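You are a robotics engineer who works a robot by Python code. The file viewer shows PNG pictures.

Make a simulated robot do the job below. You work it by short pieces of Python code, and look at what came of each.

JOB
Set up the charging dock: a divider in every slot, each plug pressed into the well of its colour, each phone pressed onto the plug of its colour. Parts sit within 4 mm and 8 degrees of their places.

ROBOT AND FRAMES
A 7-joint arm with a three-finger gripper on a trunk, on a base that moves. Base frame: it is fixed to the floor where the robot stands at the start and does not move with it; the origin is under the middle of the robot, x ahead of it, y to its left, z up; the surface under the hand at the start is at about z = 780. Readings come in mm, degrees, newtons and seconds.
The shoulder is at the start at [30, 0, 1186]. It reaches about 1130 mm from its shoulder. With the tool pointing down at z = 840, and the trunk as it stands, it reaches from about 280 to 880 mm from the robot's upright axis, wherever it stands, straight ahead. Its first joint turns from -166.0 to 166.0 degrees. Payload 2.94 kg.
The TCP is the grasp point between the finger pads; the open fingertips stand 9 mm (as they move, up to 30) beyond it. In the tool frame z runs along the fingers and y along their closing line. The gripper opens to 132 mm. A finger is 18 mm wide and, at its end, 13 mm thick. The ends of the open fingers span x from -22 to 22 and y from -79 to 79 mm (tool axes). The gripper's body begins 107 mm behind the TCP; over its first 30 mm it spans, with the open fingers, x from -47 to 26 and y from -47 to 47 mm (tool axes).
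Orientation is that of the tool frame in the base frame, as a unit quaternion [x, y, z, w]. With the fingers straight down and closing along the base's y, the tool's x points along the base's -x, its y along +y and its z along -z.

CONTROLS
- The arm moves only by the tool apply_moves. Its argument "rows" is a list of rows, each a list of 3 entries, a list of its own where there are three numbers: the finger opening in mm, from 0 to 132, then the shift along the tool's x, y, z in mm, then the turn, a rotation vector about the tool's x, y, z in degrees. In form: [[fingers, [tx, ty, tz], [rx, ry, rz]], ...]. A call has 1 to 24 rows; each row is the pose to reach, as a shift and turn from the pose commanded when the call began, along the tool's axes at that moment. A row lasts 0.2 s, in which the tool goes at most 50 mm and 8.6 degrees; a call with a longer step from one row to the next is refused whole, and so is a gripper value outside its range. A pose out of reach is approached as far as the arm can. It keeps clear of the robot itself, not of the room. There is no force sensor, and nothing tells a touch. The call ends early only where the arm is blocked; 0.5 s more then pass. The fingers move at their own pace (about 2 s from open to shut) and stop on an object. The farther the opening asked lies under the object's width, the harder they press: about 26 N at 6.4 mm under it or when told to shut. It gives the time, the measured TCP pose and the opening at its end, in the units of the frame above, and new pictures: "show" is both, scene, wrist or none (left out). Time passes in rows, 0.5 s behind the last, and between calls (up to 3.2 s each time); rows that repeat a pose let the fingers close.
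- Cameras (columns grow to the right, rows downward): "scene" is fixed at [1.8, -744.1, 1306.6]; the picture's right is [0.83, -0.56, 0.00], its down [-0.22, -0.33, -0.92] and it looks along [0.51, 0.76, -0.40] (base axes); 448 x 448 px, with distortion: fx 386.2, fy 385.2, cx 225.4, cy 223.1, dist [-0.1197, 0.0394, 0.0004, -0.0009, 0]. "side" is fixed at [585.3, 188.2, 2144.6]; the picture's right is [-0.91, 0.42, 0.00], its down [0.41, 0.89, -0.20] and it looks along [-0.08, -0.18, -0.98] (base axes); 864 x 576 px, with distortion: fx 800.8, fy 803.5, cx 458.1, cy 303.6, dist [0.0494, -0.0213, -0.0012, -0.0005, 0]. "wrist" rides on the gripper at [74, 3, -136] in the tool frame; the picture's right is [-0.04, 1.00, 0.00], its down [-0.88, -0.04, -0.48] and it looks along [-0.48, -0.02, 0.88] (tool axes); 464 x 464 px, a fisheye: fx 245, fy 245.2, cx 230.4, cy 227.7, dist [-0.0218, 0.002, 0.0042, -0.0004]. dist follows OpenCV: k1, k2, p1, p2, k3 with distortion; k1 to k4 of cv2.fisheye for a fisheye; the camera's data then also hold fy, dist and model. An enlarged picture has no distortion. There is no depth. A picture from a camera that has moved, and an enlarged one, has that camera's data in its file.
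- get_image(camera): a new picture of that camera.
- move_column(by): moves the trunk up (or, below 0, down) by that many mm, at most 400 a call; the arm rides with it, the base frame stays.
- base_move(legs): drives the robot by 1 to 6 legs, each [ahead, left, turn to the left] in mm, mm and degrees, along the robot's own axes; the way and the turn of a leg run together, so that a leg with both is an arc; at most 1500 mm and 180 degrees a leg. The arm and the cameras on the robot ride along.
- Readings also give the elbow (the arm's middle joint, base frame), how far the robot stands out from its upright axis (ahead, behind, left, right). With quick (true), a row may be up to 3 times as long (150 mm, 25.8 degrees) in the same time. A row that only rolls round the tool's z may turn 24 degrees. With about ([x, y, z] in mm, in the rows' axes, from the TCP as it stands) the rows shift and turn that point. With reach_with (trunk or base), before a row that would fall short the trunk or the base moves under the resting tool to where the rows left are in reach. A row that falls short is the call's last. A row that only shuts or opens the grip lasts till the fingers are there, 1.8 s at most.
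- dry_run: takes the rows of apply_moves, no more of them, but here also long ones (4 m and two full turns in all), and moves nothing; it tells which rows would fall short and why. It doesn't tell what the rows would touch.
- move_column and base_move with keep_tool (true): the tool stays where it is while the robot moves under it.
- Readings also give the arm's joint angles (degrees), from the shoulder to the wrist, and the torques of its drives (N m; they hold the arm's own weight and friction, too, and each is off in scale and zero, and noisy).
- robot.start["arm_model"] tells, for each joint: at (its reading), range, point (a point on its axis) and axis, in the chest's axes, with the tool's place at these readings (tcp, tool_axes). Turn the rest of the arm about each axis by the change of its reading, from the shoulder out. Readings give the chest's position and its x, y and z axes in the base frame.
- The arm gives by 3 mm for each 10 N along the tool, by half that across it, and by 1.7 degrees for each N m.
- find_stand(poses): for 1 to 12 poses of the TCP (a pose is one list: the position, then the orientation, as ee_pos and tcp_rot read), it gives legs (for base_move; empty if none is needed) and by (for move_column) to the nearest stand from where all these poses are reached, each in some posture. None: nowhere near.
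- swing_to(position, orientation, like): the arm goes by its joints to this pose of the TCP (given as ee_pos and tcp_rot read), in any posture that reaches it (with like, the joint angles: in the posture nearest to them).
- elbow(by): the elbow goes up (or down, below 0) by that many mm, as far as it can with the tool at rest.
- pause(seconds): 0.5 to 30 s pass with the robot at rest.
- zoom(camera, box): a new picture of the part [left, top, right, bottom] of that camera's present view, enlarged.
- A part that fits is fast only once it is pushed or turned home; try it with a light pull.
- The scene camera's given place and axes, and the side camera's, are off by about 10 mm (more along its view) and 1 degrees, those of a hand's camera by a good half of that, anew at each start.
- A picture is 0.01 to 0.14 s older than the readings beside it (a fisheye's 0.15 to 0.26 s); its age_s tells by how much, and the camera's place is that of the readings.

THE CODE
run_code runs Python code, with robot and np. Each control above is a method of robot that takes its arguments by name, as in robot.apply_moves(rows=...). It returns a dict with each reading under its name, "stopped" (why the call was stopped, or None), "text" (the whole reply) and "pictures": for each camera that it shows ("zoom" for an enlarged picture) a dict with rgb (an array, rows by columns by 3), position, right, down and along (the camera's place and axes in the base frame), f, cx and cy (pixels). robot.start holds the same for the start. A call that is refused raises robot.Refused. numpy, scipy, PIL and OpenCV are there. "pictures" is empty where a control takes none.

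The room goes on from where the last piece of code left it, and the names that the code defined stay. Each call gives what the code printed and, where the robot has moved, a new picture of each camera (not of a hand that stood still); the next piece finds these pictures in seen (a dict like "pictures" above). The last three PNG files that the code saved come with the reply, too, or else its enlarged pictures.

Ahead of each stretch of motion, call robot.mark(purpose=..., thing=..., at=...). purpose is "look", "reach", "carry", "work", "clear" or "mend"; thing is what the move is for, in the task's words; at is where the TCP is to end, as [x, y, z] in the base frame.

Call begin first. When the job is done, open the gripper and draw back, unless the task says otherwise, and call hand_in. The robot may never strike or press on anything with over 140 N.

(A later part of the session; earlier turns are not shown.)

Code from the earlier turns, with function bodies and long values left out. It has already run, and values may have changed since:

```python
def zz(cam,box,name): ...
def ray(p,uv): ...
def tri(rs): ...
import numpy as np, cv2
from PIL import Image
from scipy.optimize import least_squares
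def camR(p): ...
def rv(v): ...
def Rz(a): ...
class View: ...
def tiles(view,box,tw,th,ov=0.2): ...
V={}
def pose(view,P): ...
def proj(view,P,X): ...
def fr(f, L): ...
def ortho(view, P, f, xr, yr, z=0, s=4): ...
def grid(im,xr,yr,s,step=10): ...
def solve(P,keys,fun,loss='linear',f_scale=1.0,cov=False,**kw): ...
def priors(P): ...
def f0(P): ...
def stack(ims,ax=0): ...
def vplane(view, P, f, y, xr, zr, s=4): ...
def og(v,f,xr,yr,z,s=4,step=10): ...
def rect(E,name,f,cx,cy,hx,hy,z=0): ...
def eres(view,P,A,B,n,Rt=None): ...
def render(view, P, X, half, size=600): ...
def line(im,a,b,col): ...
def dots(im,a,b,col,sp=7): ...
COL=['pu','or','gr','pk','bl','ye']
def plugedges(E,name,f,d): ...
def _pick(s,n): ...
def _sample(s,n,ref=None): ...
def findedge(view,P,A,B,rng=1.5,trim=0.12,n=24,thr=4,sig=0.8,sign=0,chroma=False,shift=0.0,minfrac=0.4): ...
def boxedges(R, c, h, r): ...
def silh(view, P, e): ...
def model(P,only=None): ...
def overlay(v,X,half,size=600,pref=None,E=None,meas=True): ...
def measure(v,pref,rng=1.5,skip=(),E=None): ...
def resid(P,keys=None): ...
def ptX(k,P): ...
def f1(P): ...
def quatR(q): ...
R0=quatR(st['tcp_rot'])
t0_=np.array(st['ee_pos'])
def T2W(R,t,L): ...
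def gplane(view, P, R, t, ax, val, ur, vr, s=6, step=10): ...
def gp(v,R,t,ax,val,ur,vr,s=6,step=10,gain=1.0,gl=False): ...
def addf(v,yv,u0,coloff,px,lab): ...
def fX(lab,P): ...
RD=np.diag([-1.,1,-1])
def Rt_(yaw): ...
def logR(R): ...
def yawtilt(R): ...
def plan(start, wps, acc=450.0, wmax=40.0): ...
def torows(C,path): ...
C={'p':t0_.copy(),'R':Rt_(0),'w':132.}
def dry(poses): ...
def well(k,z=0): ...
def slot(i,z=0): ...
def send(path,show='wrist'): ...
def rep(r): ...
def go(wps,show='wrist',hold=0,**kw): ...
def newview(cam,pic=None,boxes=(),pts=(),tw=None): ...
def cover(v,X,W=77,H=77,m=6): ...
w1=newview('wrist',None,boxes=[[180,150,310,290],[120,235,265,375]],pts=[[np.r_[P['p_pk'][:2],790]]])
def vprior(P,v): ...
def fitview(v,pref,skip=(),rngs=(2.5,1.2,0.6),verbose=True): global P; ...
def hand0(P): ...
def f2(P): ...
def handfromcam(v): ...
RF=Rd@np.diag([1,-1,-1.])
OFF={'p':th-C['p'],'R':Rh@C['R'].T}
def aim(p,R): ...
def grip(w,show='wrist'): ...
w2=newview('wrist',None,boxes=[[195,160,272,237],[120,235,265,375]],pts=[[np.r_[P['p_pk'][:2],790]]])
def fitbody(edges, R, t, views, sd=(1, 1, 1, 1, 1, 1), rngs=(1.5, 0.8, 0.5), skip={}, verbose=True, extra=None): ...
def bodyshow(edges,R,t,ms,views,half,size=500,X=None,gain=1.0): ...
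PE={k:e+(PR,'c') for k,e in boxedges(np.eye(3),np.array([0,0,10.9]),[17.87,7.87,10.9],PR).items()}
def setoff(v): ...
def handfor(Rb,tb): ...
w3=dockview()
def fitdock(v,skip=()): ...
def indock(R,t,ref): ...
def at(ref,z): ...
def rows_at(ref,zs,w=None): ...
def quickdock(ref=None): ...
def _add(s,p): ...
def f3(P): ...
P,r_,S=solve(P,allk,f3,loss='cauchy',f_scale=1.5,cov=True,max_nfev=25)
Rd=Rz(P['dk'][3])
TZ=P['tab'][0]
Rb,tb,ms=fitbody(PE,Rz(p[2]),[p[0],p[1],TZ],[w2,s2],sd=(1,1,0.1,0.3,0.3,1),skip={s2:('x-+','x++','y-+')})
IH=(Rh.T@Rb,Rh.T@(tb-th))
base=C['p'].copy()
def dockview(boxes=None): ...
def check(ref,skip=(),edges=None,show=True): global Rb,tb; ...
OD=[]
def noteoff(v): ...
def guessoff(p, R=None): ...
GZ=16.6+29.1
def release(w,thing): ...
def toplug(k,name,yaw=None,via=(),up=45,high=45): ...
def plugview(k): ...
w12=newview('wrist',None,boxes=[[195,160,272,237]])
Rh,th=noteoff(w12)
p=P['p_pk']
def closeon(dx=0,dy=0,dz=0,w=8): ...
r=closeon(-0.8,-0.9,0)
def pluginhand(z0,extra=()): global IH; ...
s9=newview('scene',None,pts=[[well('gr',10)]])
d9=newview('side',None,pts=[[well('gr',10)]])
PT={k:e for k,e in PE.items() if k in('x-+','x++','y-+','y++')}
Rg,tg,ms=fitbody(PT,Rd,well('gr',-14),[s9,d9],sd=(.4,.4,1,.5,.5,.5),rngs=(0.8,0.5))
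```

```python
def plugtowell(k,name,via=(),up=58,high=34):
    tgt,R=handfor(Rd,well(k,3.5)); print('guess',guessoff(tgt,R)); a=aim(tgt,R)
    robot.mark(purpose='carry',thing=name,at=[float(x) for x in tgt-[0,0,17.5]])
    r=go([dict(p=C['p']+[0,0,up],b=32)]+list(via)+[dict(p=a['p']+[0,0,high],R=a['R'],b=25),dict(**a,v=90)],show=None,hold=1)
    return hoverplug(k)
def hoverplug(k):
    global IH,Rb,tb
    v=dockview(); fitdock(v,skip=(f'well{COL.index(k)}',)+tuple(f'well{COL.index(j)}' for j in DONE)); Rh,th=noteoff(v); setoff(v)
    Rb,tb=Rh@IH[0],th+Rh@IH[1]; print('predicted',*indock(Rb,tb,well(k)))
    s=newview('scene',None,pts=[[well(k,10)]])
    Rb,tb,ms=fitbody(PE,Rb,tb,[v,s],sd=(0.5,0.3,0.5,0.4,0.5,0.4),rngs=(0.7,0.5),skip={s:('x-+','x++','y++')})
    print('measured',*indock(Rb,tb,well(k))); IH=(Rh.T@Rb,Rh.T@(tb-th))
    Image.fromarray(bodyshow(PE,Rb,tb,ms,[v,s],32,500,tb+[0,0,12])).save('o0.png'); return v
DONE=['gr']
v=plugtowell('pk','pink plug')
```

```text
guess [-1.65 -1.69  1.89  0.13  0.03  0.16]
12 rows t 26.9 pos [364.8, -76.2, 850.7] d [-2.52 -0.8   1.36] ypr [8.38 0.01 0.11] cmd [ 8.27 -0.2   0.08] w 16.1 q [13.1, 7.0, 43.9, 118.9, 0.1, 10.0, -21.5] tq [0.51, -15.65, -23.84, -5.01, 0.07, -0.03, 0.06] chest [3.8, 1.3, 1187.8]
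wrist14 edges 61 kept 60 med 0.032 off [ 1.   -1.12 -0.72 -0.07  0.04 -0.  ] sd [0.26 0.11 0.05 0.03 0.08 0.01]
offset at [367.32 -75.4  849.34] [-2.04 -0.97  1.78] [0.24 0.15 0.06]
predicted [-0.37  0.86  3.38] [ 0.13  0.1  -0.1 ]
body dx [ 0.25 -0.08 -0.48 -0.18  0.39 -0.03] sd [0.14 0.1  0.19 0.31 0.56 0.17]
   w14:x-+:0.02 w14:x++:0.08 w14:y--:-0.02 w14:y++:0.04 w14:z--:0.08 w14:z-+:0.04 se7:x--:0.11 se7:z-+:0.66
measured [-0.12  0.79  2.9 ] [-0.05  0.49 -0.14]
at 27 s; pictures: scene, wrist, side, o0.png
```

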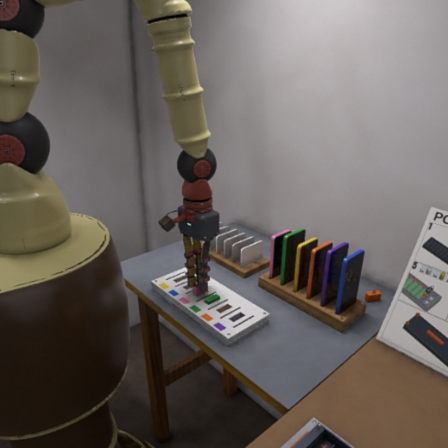

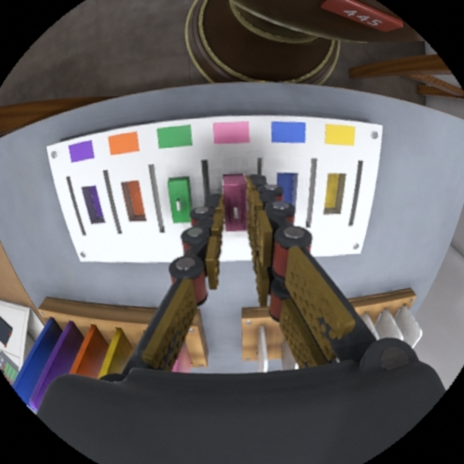

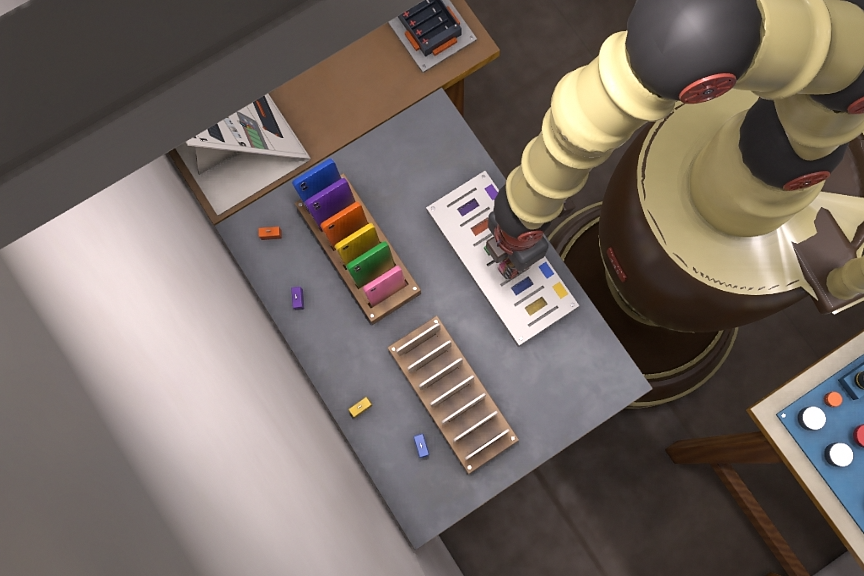

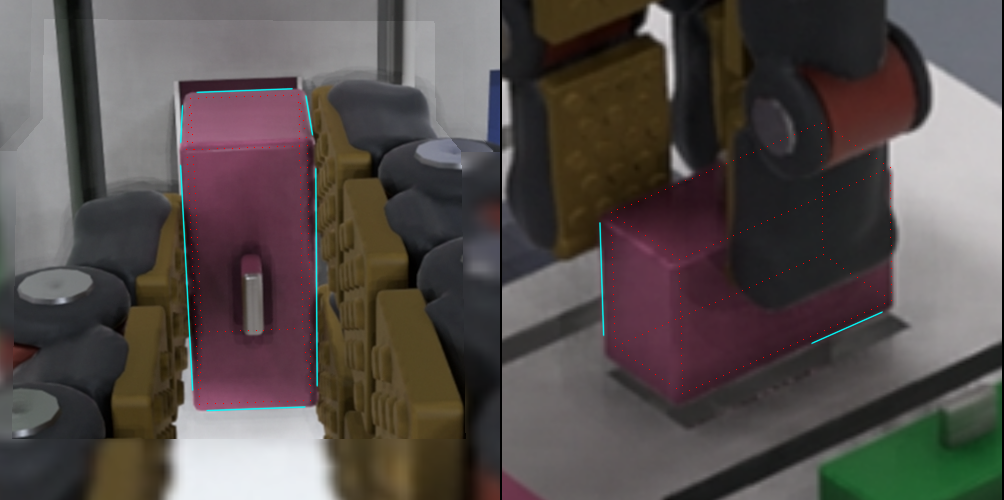

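```python
OD.pop()
v=hoverplug('pk'); print(robot.get_image(camera='scene')['text'])
```

```text
wrist15 edges 61 kept 60 med 0.031 off [ 1.   -1.11 -0.72 -0.08  0.04 -0.  ] sd [0.27 0.11 0.05 0.03 0.09 0.01]
offset at [367.32 -75.4  849.34] [-2.04 -0.97  1.77] [0.24 0.16 0.06]
predicted [-0.12  0.79  2.9 ] [-0.05  0.49 -0.14]
body dx [-0.06  0.01  0.07 -0.03  0.07  0.06] sd [0.14 0.09 0.23 0.28 0.44 0.17]
   w15:x-+:0.04 w15:x++:0.06 w15:y--:-0.04 w15:y++:0.05 w15:z--:0.07 w15:z-+:0.04 se8:x--:0.32 se8:z-+:0.59 se8:z+-:-0.53
measured [-0.18  0.79  2.97] [-0.08  0.57 -0.08]
taken
at 27 s; pictures: o0.png
```

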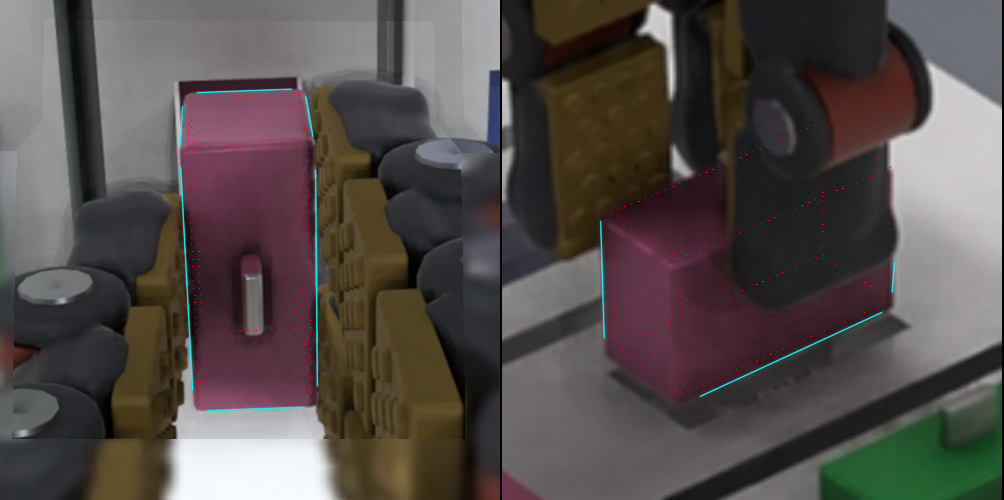

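```python
OD.pop()
r=robot.pause(seconds=0.5); rep(r)
v=hoverplug('pk')
```

```text
t 27.4 pos [365.2, -76.3, 850.6] d [-2.12 -0.9   1.26] ypr [8.38 0.01 0.11] cmd [ 8.27 -0.2   0.08] w 16.1 q [13.1, 7.0, 43.8, 118.9, 0.1, 10.1, -21.5] tq [0.45, -16.03, -23.98, -4.95, 0.03, -0.06, 0.04] chest [3.9, 1.2, 1187.8]
wrist16 edges 61 kept 61 med 0.028 off [-0.17 -1.31 -0.99 -0.06 -0.06  0.01] sd [0.27 0.11 0.06 0.03 0.08 0.01]
offset at [367.32 -75.4  849.34] [-2.69 -1.23  1.46] [0.26 0.1  0.06]
predicted [-0.82  0.64  2.66] [-0.07  0.51 -0.08]
body dx [ 0.12 -0.01 -0.17  0.   -0.14  0.03] sd [0.09 0.09 0.15 0.26 0.37 0.17]
   w16:x-+:0.04 w16:x++:0.09 w16:y--:0.01 w16:y++:0.04 w16:z--:0.05 w16:z-+:0.07 se9:x--:0.04 se9:y--:0.06 se9:z-+:-0.09 se9:z+-:-0.07
measured [-0.7   0.63  2.49] [-0.07  0.37 -0.05]
at 27 s; pictures: scene, wrist, side, o0.png
```

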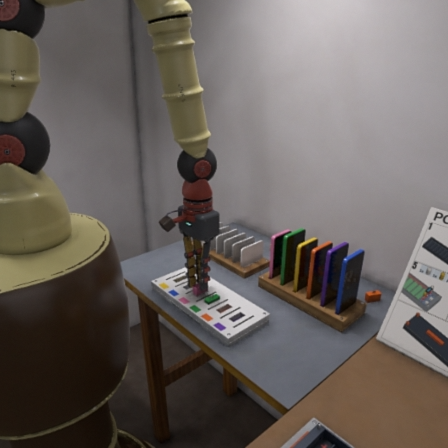

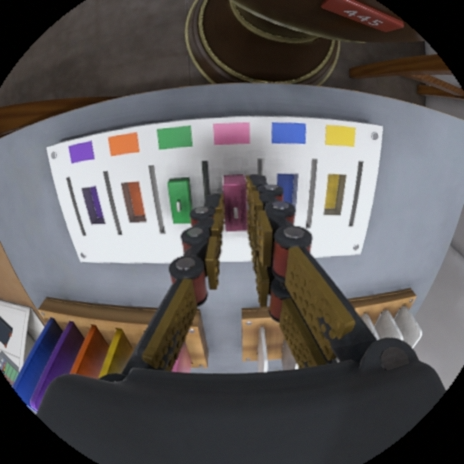

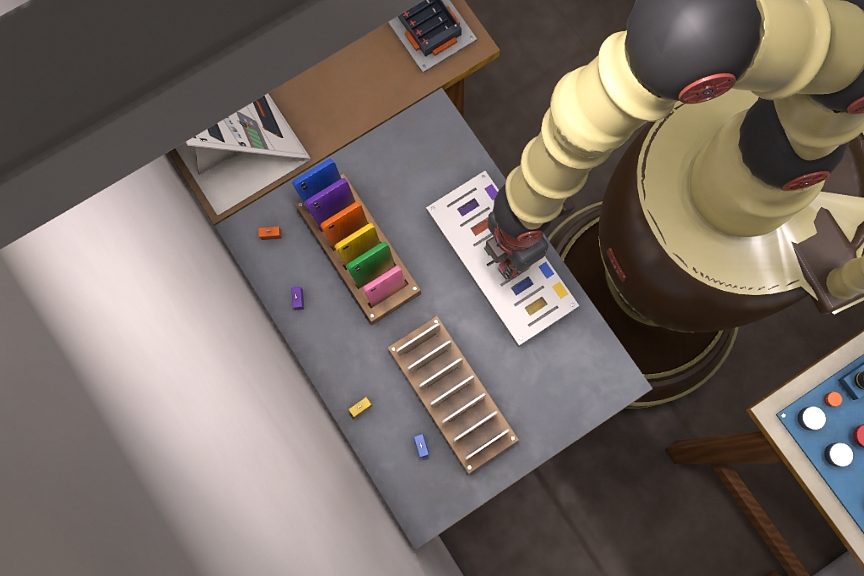

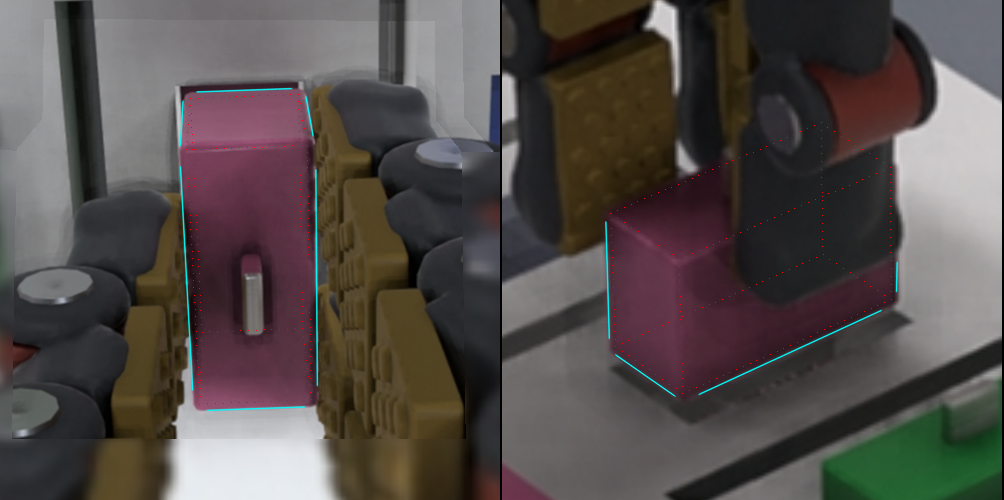

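```python
def lineup(Rb,tb,ref,tilt=False):
    # commanded pose that puts the held part's origin on ref, square with the dock
    e=logR(Rd@Rb.T); dR=rv(e if tilt else [0,0,e[2]])
    Rh=Rb@IH[0].T; th=tb-Rh@IH[1]
    th2=np.asarray(ref)-dR@(tb-th)
    return C['p']+(th2-th),dR@C['R']
def zrows(zs,w=None): return [(SEAT[0]+[0,0,z],SEAT[1].copy(),C['w'] if w is None else w) for z in zs]
def plugdepth(k):
    v=dockview(); fitdock(v,skip=tuple(f'well{COL.index(j)}' for j in DONE+[k])); Rh,th=handfromcam(v)
    Rb,tb=Rh@IH[0],th+Rh@IH[1]; d=indock(Rb,tb,well(k)); print('plug at',*d,'cmd z',(C['p']-SEAT[0])[2])
    Image.fromarray(gp(v,Rh,th,2,IH[1][2]-22,(-22,30),(-11,11),14,2,gain=1.5,gl=True)).save('o0.png'); return d[0]
def pressplug(k,name):
    global SEAT
    SEAT=lineup(Rb,tb,well(k)); z0=indock(Rb,tb,well(k))[0][2]
    robot.mark(purpose='work',thing=name,at=[float(x) for x in SEAT[0]+OFF['p']-[0,0,14]])
    r=send(zrows([z0-0.4,z0*0.55,0.6,-1.2,-3.5,-6]),None); d=plugdepth(k)
    if d[2]>-1.5: print('NOT IN'); return False
    r=send(zrows([-10,-14,-18,-21.5,-22.5,-22.5,-18,-13.5,-11.3]),None); rep(r); d=plugdepth(k)
    return d[2]<-13.4
ok=pressplug('pk','pink plug'); print(ok)
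```

```text
wrist17 edges 59 kept 59 med 0.03 off [ 0.59 -0.65  1.07 -0.07  0.01  0.07] sd [0.25 0.1  0.05 0.03 0.08 0.01]
plug at [-0.11 -0.13 -3.26] [ 0.01  0.38 -0.02] cmd z -6.0
t 30.8 pos [367.2, -76.9, 832.0] d [-0.9  -0.97 -3.54] ypr [8.26 0.14 0.33] cmd [ 8.32 -0.2   0.08] w 16.1 q [13.2, 9.3, 45.1, 117.3, 0.6, 8.4, -22.1] tq [0.71, -19.62, -29.07, -7.01, -0.01, -0.37, 0.1] chest [5.2, 0.2, 1187.1]
wrist18 edges 60 kept 59 med 0.027 off [ 0.22 -1.28  0.57 -0.08 -0.14 -0.06] sd [0.22 0.09 0.05 0.03 0.08 0.01]
plug at [  0.12  -0.07 -15.04] [ 0.03  0.44 -0.04] cmd z -11.299999999999955
True
at 31 s; pictures: scene, wrist, side, o0.png
```

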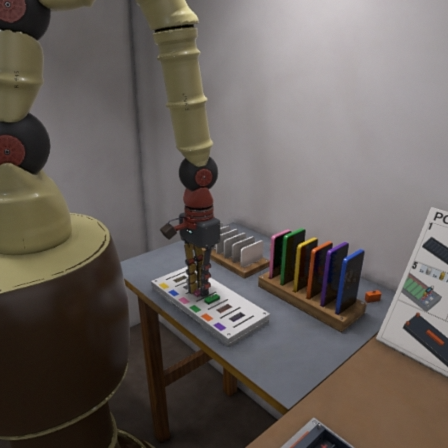

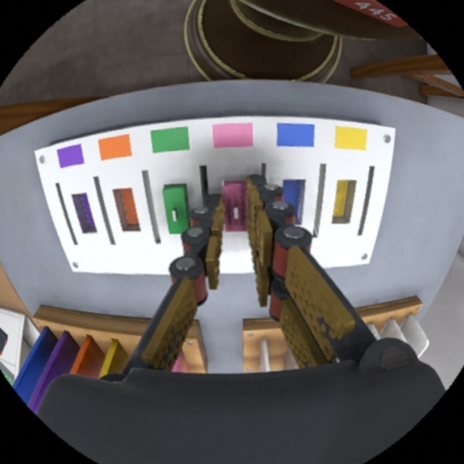

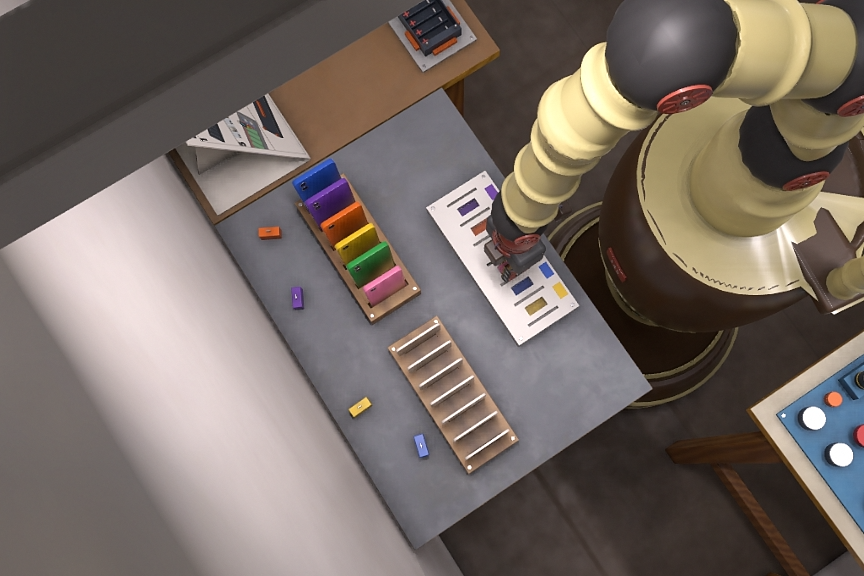

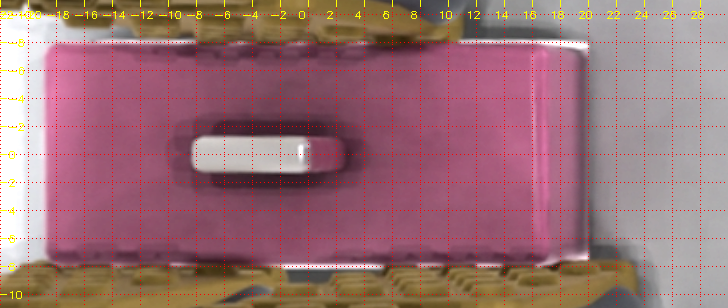

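```python
ims=[]
for v in ['wrist16','wrist17','wrist18']:
    Rh,th=handfromcam(v); ims.append(gp(v,Rh,th,2,23,(-22,30),(-11,11),14,2,gain=1.5,gl=False)); print(indock(Rh@RD,th,well('pk'))[0])
s=newview('scene',None,pts=[[well('gr',10),well('pk',10)]])
Image.fromarray(stack([stack(ims),gp(s,RF,P['dk'][:3],0,-18,(-35,35),(-20,6),12,2,gain=1.6,gl=True)],1)).save('o0.png'); print(IH[1])
```

```text
[-1.51  0.69 47.65]
[-0.91 -0.14 41.9 ]
[-0.63 -0.1  30.12]
[-0.92 -0.12 45.16]
at 31 s; pictures: o0.png
```

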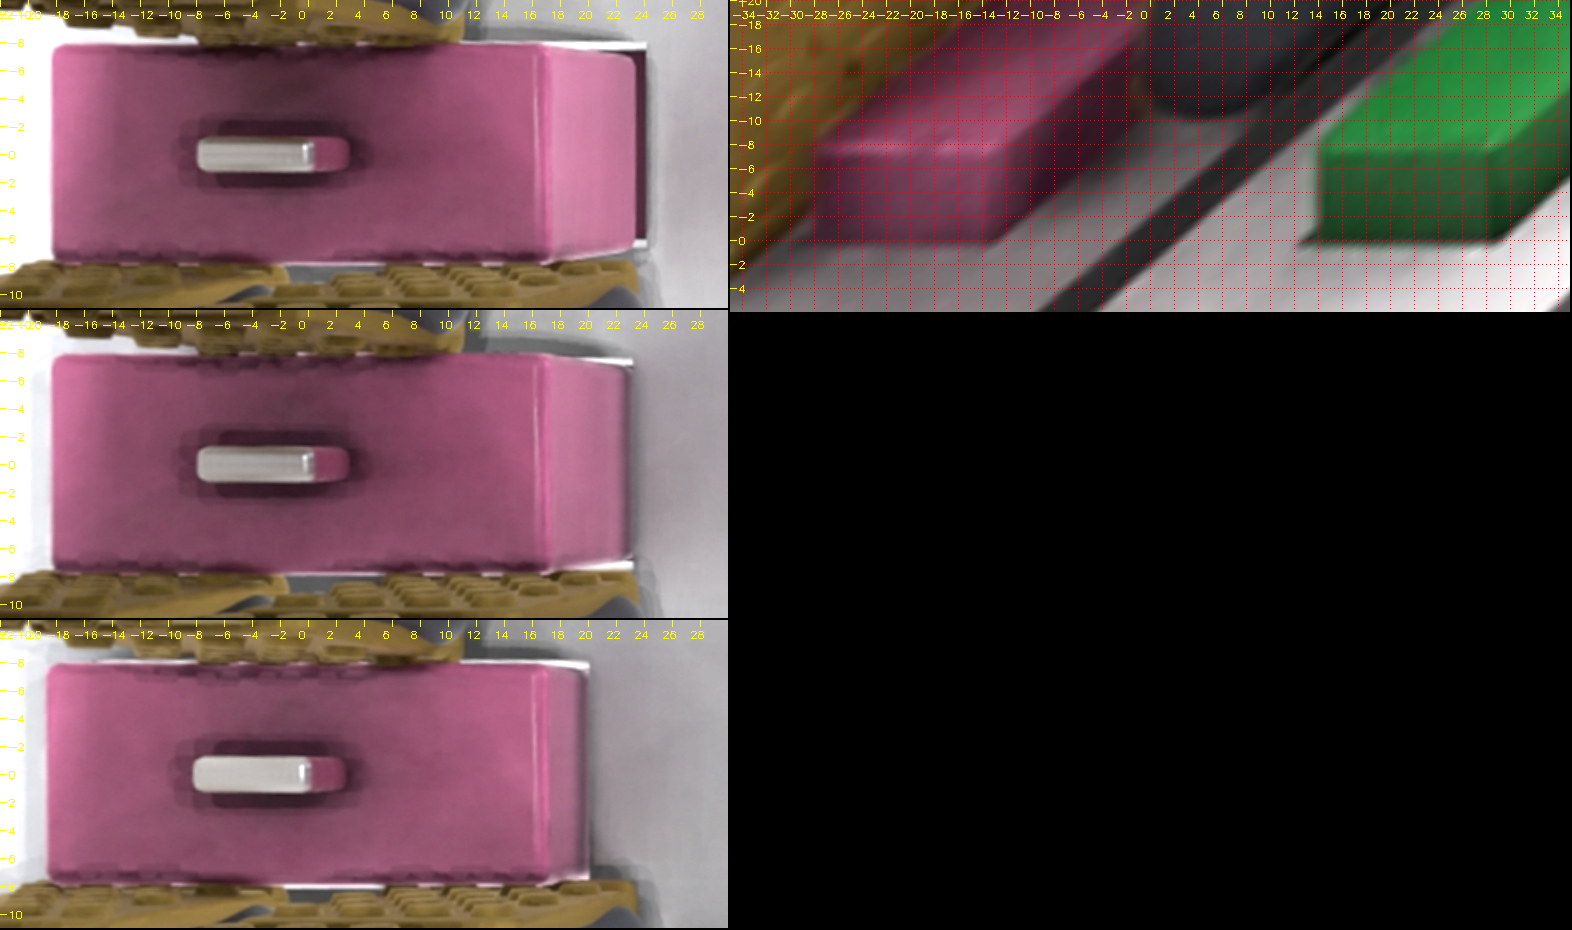

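```python
DONE.append('pk')
def toplug(k,name,yaw=None,via=(),up=45,high=45,b1=30,b2=30,w=28):
    p=P['p_'+k]; R=Rt_(p[2] if yaw is None else yaw); tgt=np.r_[p[:2],TZ+GZ]; print('guess',guessoff(tgt,R)); a=aim(tgt,R)
    robot.mark(purpose='reach',thing=name,at=[float(x) for x in tgt])
    wps=[dict(p=C['p']+[0,0,up],w=w,b=b1)]+list(via)+[dict(p=a['p']+[0,0,high],R=a['R'],w=w,b=b2),dict(p=a['p']+[0,0,8],v=150,b=3),dict(**a,v=20)]
    go(wps,show=None)
    v=newview('wrist',None,boxes=[[195,160,272,237]])
    fitview(v,('P'+k,),rngs=(4,2,1.0,0.6)); Rh,th=noteoff(v)
    d=Rh.T@(np.r_[p[:2],TZ]-th); print('plug in hand',d,logR(Rh.T@Rz(p[2])@RD))
    Image.fromarray(overlay(v,T2W(Rh,th,[0,0,30]),35,500,('P'+k,))).save('o0.png'); return d
OD[3]=(OD[3][0],OD[3][1],np.array([-2.1,-1.65,2.0]),OD[3][3])
release(26,'pink plug')
d=toplug('bl','blue plug',up=85,high=98,b1=70,b2=28)
```

```text
guess [-1.13 -0.9   1.2   0.09  0.07  0.04]
19 rows t 37.2 pos [628.7, 136.5, 824.4] d [-0.71 -0.19  0.66] ypr [81.97 -0.02  0.32] cmd [82.08 -0.08  0.08] w 27.6 q [-12.8, 35.6, 30.2, 81.8, -0.4, 32.1, -68.8] tq [0.31, -27.55, -32.37, -10.86, 0.09, -0.01, 0.01] chest [7.6, 2.2, 1186.3]
wrist19 edges 6 kept 6 med 0.021 off [ 1.2   2.74 -0.69  0.1  -0.06 -0.11] sd [0.81 1.13 0.54 0.36 0.26 0.2 ]
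offset at [629.41 136.69 823.74] [-1.38 -0.42  1.28] [-0.18  0.14 -0.16]
plug in hand [ 0.21 -0.35 45.78] [ 0.04 -0.28 -0.19]
at 37 s; pictures: scene, wrist, side, o0.png
```

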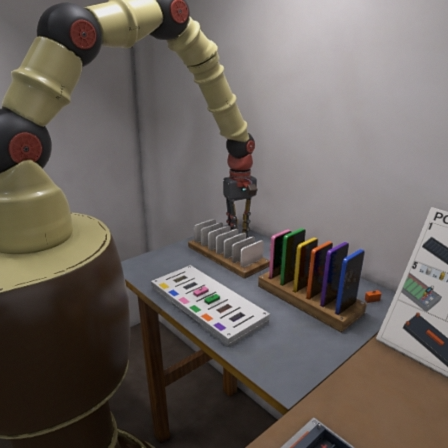

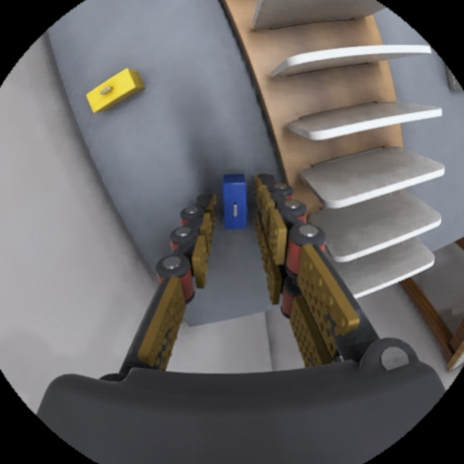

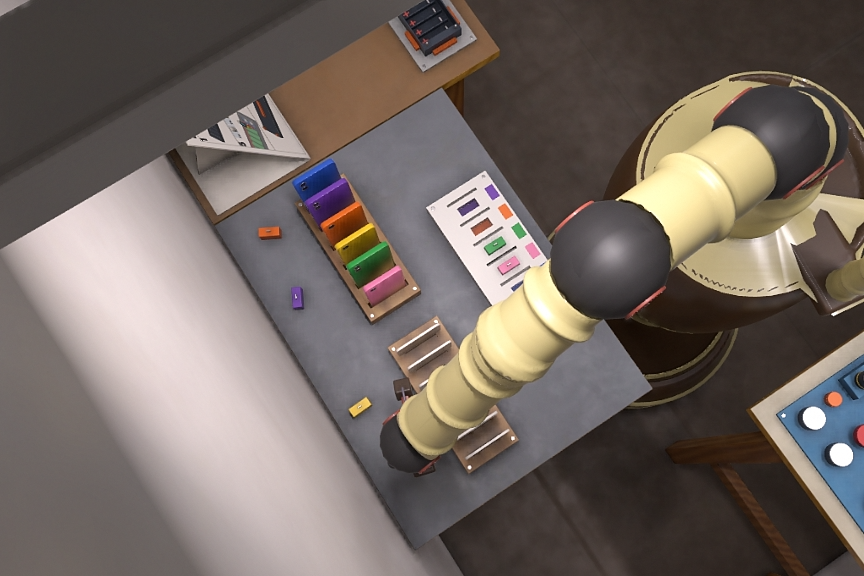

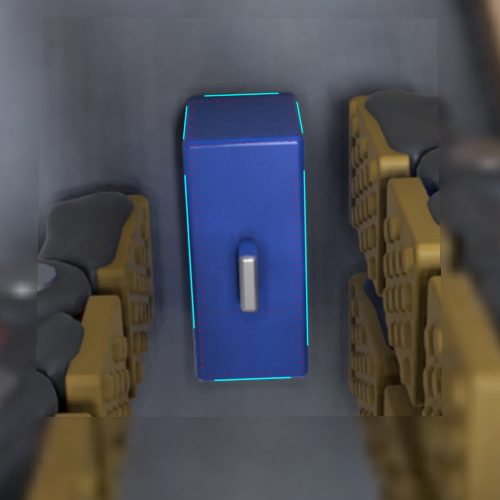

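```python
def plugtowell(k,name,via=(),up=58,high=34,b1=32,b2=25):
    tgt,R=handfor(Rd,well(k,3.2)); print('guess',guessoff(tgt,R)); a=aim(tgt,R)
    robot.mark(purpose='carry',thing=name,at=[float(x) for x in tgt-[0,0,17.2]])
    r=go([dict(p=C['p']+[0,0,up],b=b1)]+list(via)+[dict(p=a['p']+[0,0,high],R=a['R'],b=b2),dict(p=a['p']+[0,0,8],v=150,b=3),dict(p=a['p']+[0,0,2],v=20,b=1),dict(**a,v=4)],show=None)
    return hoverplug(k)
r=closeon(); assert 14<r['width']<17
v=pluginhand(d[2]-0.2)
v=plugtowell('bl','blue plug',up=105,b1=28,high=72,b2=55)
```

```text
t 38.2 pos [629.1, 136.4, 824.5] d [-0.31 -0.29  0.76] ypr [81.97 -0.02  0.32] cmd [82.08 -0.08  0.08] w 16.0 q [-12.8, 35.7, 30.1, 81.7, -0.5, 32.3, -68.7] tq [0.39, -27.69, -32.9, -11.01, -0.03, 0.04, 0.11] chest [7.6, 2.2, 1186.3]
body dx [ 0.47 -0.04 -0.17 -0.02 -0.28  0.06] sd [0.2  0.12 0.43 0.35 0.58 0.2 ]
   w20:x-+:0.05 w20:x++:0.13 w20:y--:-0.08 w20:y++:-0.06 w20:z--:0.08 w20:z-+:0.22
in hand [-0.47 -0.04 45.75] [ 0.02 -0.28 -0.06]
guess [-2.13 -1.08  1.54  0.16  0.07  0.1 ]
21 rows t 42.7 pos [360.2, -37.6, 852.0] d [-1.81 -3.13  1.45] ypr [ 8.02 -0.2   0.47] cmd [ 8.18 -0.15  0.23] w 16.0 q [6.3, 4.9, 45.7, 119.3, -0.9, 10.4, -13.5] tq [0.12, -15.7, -23.6, -4.71, 0.0, -0.05, 0.13] chest [4.2, -0.2, 1186.8]
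wrist21 edges 54 kept 54 med 0.037 off [ 0.13 -1.19  1.45 -0.12 -0.15  0.09] sd [0.32 0.15 0.07 0.04 0.1  0.01]
offset at [362.01 -34.47 850.55] [-2.32 -1.23  3.2 ] [ 0.07  0.22 -0.06]
predicted [-0.34 -0.18  4.85] [-0.07  0.16 -0.16]
body dx [ 0.58 -0.06 -1.57 -0.1   0.1   0.07] sd [0.13 0.1  0.17 0.29 0.38 0.22]
   w21:x-+:0.08 w21:x++:0.14 w21:y--:0.11 w21:y++:0.15 w21:z--:0.05 w21:z-+:0.30 s11:x--:0.15 s11:y--:0.07 s11:z-+:-0.11 s11:z+-:0.24
measured [ 0.24 -0.24  3.29] [-0.17  0.26 -0.09]
at 43 s; pictures: scene, wrist, side, o0.png
```

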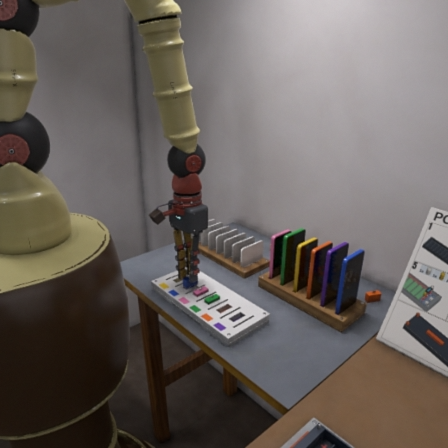

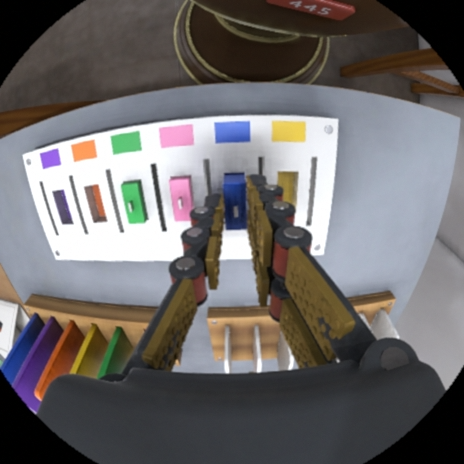

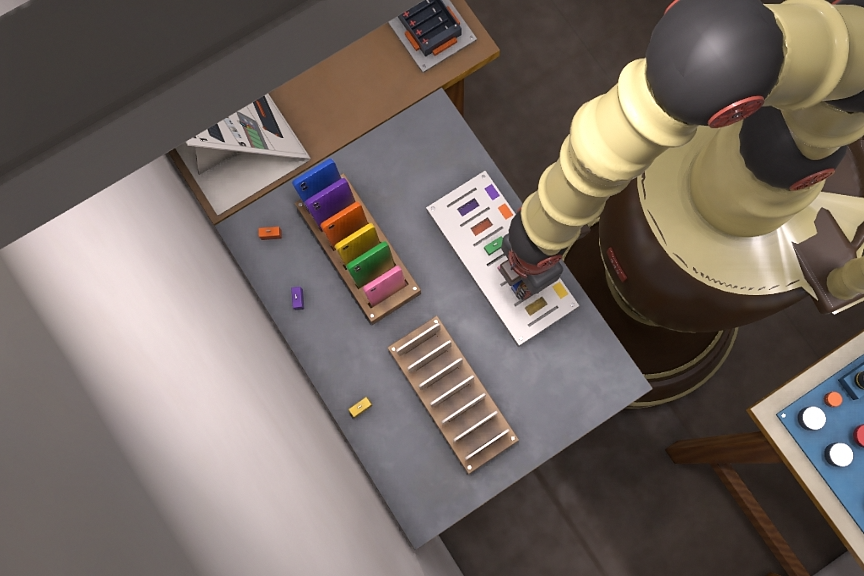

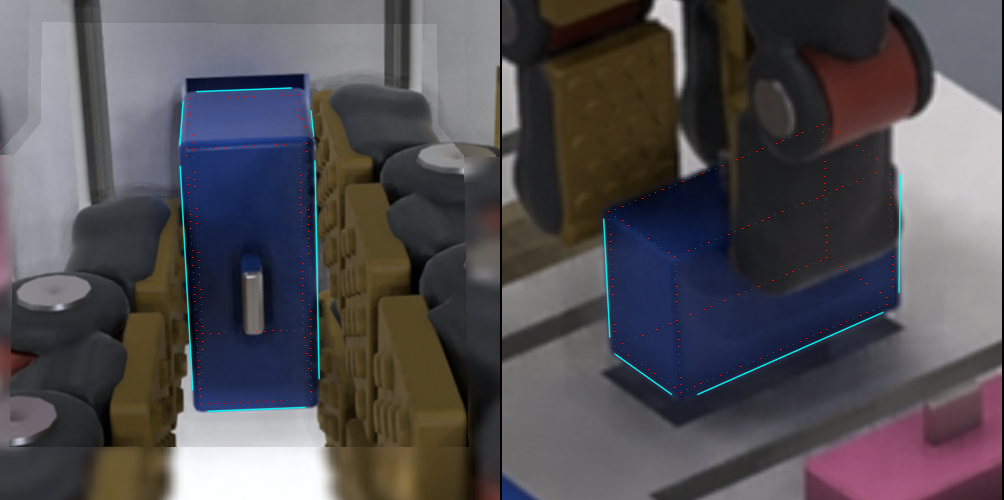

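```python
OD.pop(); IH=(RD.T.copy(),np.array([-0.47,-0.04,45.75]))
r=robot.pause(seconds=0.5); rep(r)
v=hoverplug('bl')
```

```text
t 43.2 pos [360.0, -37.6, 852.2] d [-2.01 -3.13  1.65] ypr [ 8.02 -0.2   0.47] cmd [ 8.18 -0.15  0.23] w 16.0 q [6.3, 4.8, 45.7, 119.3, -0.9, 10.4, -13.5] tq [0.13, -14.55, -23.81, -5.48, 0.01, 0.07, 0.12] chest [4.1, -0.2, 1186.8]
wrist22 edges 54 kept 54 med 0.03 off [ 0.78 -1.51  0.45 -0.11 -0.06  0.08] sd [0.33 0.15 0.07 0.04 0.11 0.01]
offset at [362.01 -34.47 850.55] [-2.1  -1.46  2.33] [ 0.07  0.28 -0.07]
predicted [-0.2  -0.43  3.99] [-0.04  0.5  -0.23]
body dx [ 0.2  -0.01 -0.49 -0.01 -0.21  0.1 ] sd [0.1  0.09 0.18 0.27 0.41 0.18]
   w22:x-+:0.06 w22:x++:0.09 w22:y--:0.02 w22:y++:-0.03 w22:z--:0.04 w22:z-+:0.24 s12:x--:0.03 s12:y--:-0.03 s12:z-+:-0.14 s12:z+-:0.21
measured [-0.01 -0.44  3.49] [-0.05  0.28 -0.13]
at 43 s; pictures: scene, wrist, side, o0.png
```

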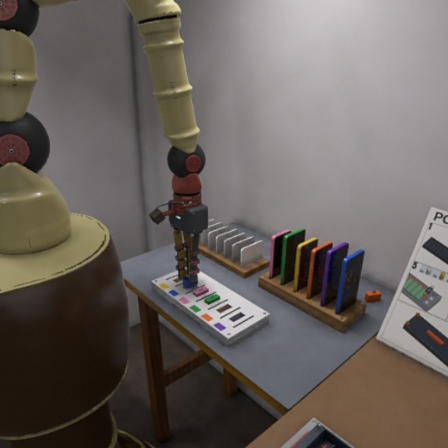

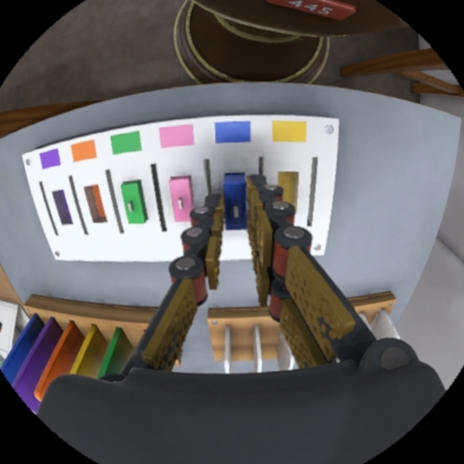

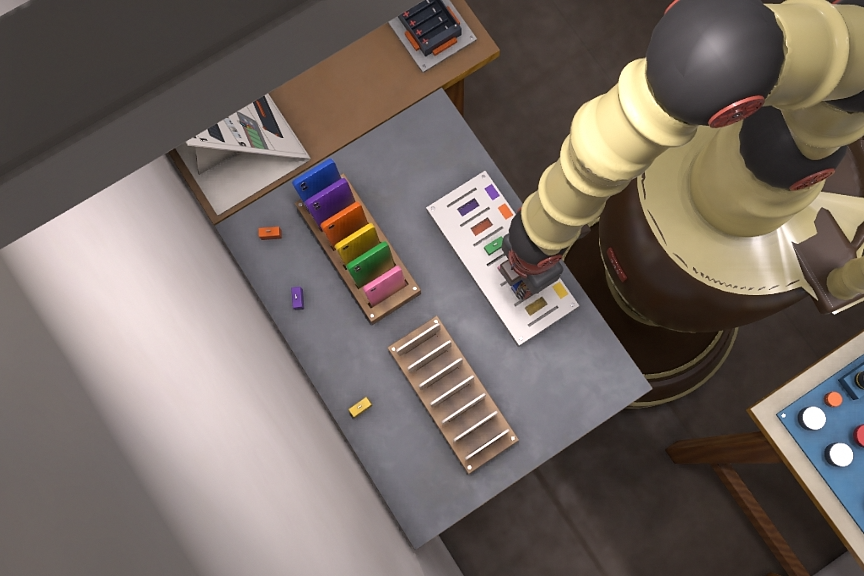

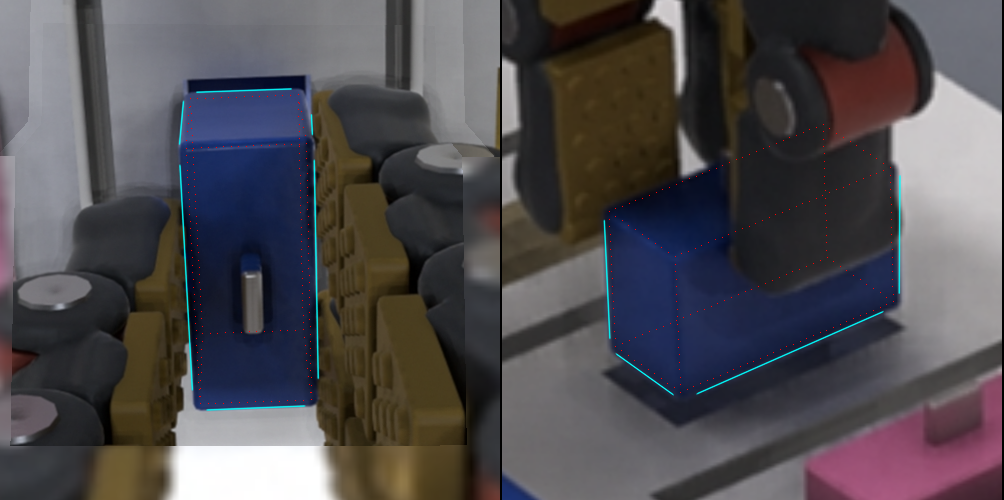

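```python
def pressplug(k,name):
    global SEAT
    SEAT=lineup(Rb,tb,well(k)); z0=indock(Rb,tb,well(k))[0][2]
    robot.mark(purpose='work',thing=name,at=[float(x) for x in SEAT[0]+OFF['p']-[0,0,14]])
    r=send(zrows([z0-0.4,z0*0.55,0.6,-1.2,-3.5,-6]),None); d=plugdepth(k)
    if d[2]>-1.5: print('NOT IN'); return False
    r=send(zrows([-10,-14,-18,-20.5,-21,-17,-13,-11.5]),None); rep(r); d=plugdepth(k)
    return d[2]<-13.4
ok=pressplug('bl','blue plug'); print(ok)
```

```text
wrist23 edges 54 kept 53 med 0.034 off [-0.14 -0.9   0.78  0.02 -0.04 -0.07] sd [0.28 0.14 0.07 0.04 0.09 0.01]
plug at [-0.16 -0.02 -3.7 ] [-0.05  0.15 -0.11] cmd z -6.0
t 46.5 pos [359.5, -35.7, 834.6] d [-2.46 -1.67 -0.96] ypr [ 8.02 -0.2   0.36] cmd [ 8.31 -0.15  0.23] w 16.0 q [6.2, 6.7, 47.2, 118.0, -1.3, 8.1, -13.0] tq [0.22, -17.21, -25.41, -3.44, 0.14, 0.58, 0.05] chest [3.9, 1.7, 1187.7]
wrist24 edges 54 kept 53 med 0.052 off [ 0.7  -0.71 -1.43 -0.03 -0.05  0.01] sd [0.25 0.12 0.06 0.04 0.09 0.01]
plug at [ -0.11  -0.   -13.95] [-0.07  0.18 -0.1 ] cmd z -11.5
True
at 47 s; pictures: scene, wrist, side, o0.png
```

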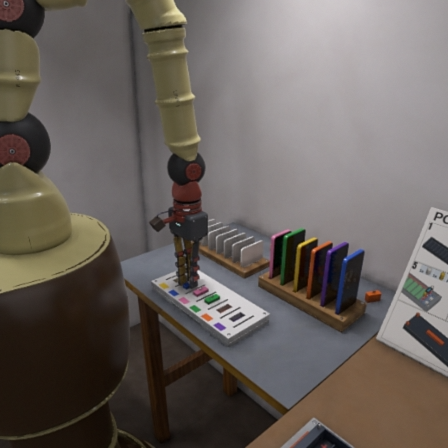

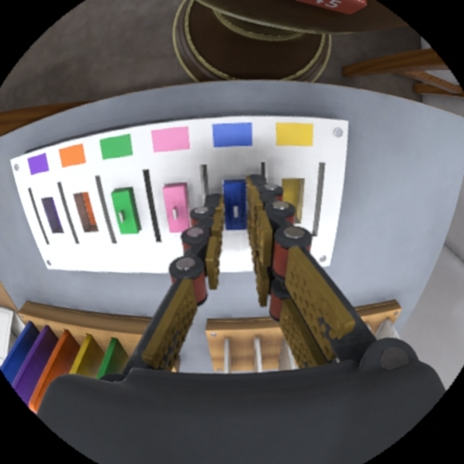

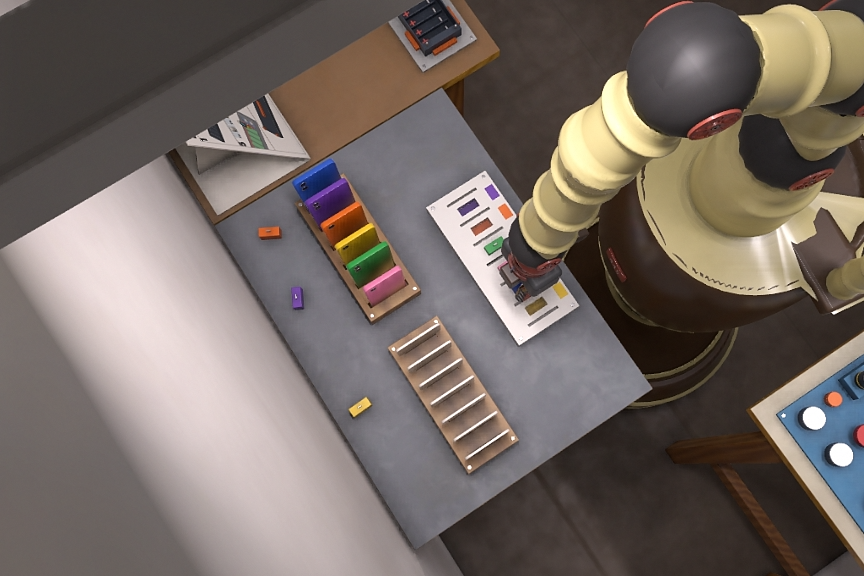

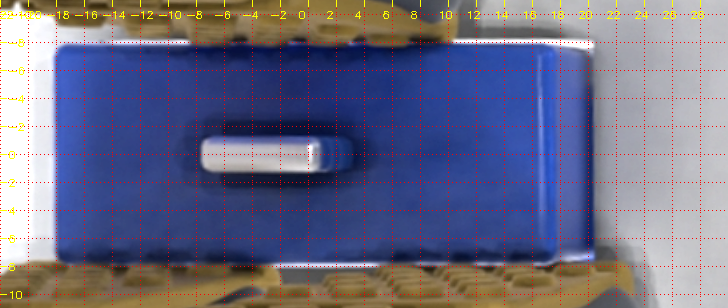

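```python
DONE.append('bl')
release(26,'blue plug')
d=toplug('ye','yellow plug',up=82,high=92,b1=65,b2=60)
```

```text
guess [-1.66 -0.64  1.23 -0.08  0.13 -0.1 ]
16 rows t 51.1 pos [695.3, 33.9, 824.9] d [-1.06 -2.06  1.19] ypr [10.67 -0.11  0.01] cmd [10.52  0.06 -0.14] w 27.5 q [-3.0, 41.4, 27.9, 72.5, -0.1, 37.9, -7.5] tq [-0.06, -29.81, -34.09, -12.05, 0.04, 0.04, 0.09] chest [7.3, 2.5, 1188.6]
wrist25 edges 6 kept 6 med 0.016 off [ 0.71 -0.35 -0.78 -0.07 -0.04 -0.08] sd [0.98 0.79 0.53 0.25 0.32 0.19]
offset at [696.36  35.96 823.71] [-1.62 -1.27  2.01] [-0.12  0.1   0.  ]
plug in hand [-0.06  0.66 46.48] [-0.04  0.02  0.1 ]
at 51 s; pictures: scene, wrist, side, o0.png
```

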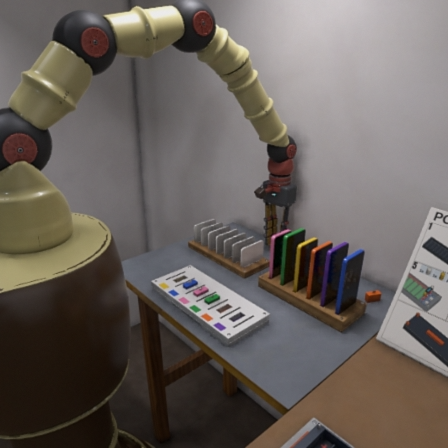

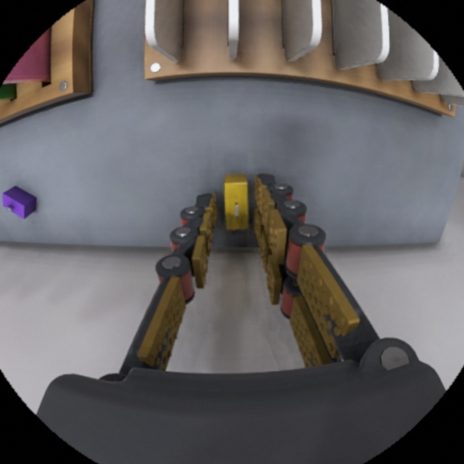

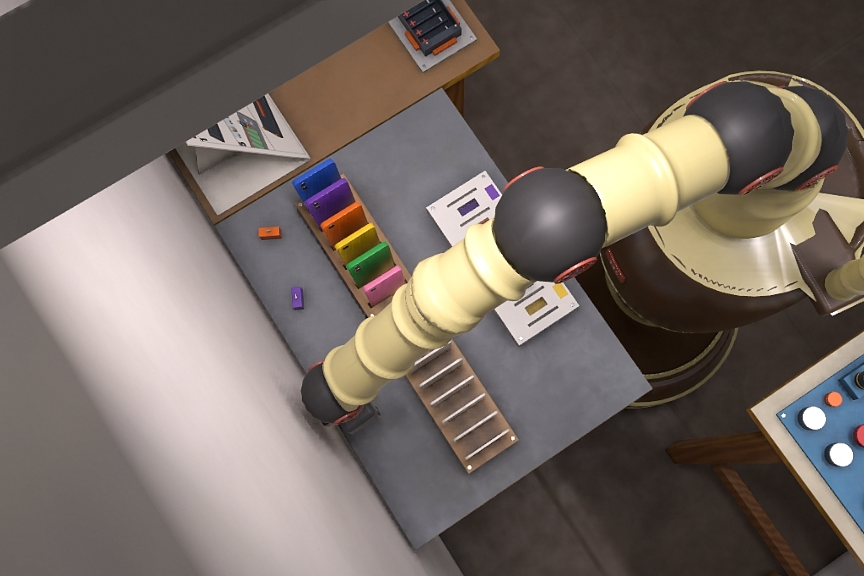

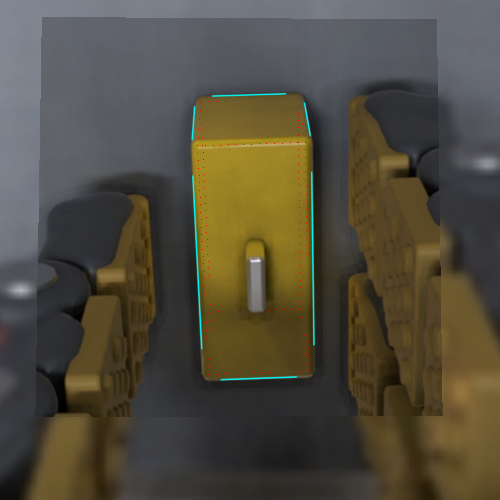

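```python
def unraw(v,uv):
    f=lambda n: v.rawpix(np.r_[n,1.])[0]-uv
    return least_squares(f,[0,0.]).x
def hit(vn,uv,z,raw=True):
    v=V[vn]; n=unraw(v,np.array(uv,float)) if raw else uv; R,t=pose(v,P); d=R@np.r_[n,1]; return t+d*(z-t[2])/d[2]
def loc(X,f=None):
    f=P['ph'] if f is None else f; return (np.asarray(X)-f[:3])@Rz(f[3])
for vn,uv,z in [('wrist0',(375,152),0),('wrist0',(320,157),0),('side0',(440,538),0),('side0',(470,574),0),('side0',(418,547),TZ),('side0',(217,222),TZ),('side0',(443,89),TZ),('side0',(651,388),TZ)]:
    X=hit(vn,uv,z); print(vn,uv,X,loc(X))
for k in ['ye','pu','or']: print(k,loc(np.r_[P['p_'+k][:2],TZ]))
s=newview('scene',None,boxes=[[245,130,320,205],[245,170,320,245]])
dd=newview('side',None,boxes=[[150,90,330,250]])
Rh,th=handfromcam('wrist25')
Rq=Rh; 
Image.fromarray(stack([gp('scene0',R0,t0_,1,0,(-70,120),(-190,-90),5,gain=1.8,gl=True),gp(s,Rh,th,1,0,(-70,120),(-190,-90),5,gain=1.8,gl=True)])).save('o0.png')
Rp=Rz(P['ph'][3]); tp=P['ph'][:3]
Image.fromarray(og(dd,P['ph'],(-80,260),(-300,130),-29,2.5,20)).save('o1.png')
```

```text
wrist0 (375, 152) [622.01 913.86   0.  ] [ 197.54 1114.22 -808.46]
wrist0 (320, 157) [672.43 556.23   0.  ] [ 195.37  753.06 -808.46]
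side0 (440, 538) [704.62 335.45   0.  ] [ 195.06  529.94 -808.46]
side0 (470, 574) [671.8  447.07   0.  ] [ 178.84  645.15 -808.46]
side0 (418, 547) [699.97 281.5  779.23] [182.61 477.24 -29.22]
side0 (217, 222) [ 794.64 -369.32  779.23] [ 181.52 -180.42  -29.22]
side0 (443, 89) [ 327.17 -430.74  779.23] [-289.91 -173.13  -29.22]
side0 (651, 388) [235.15 212.93 779.23] [-287.24  477.08  -29.22]
ye [141.56 234.46 -29.22]
pu [133.47  16.98 -29.22]
or [ 113.77 -108.62  -29.22]
at 51 s; pictures: o0.png, o1.png
```

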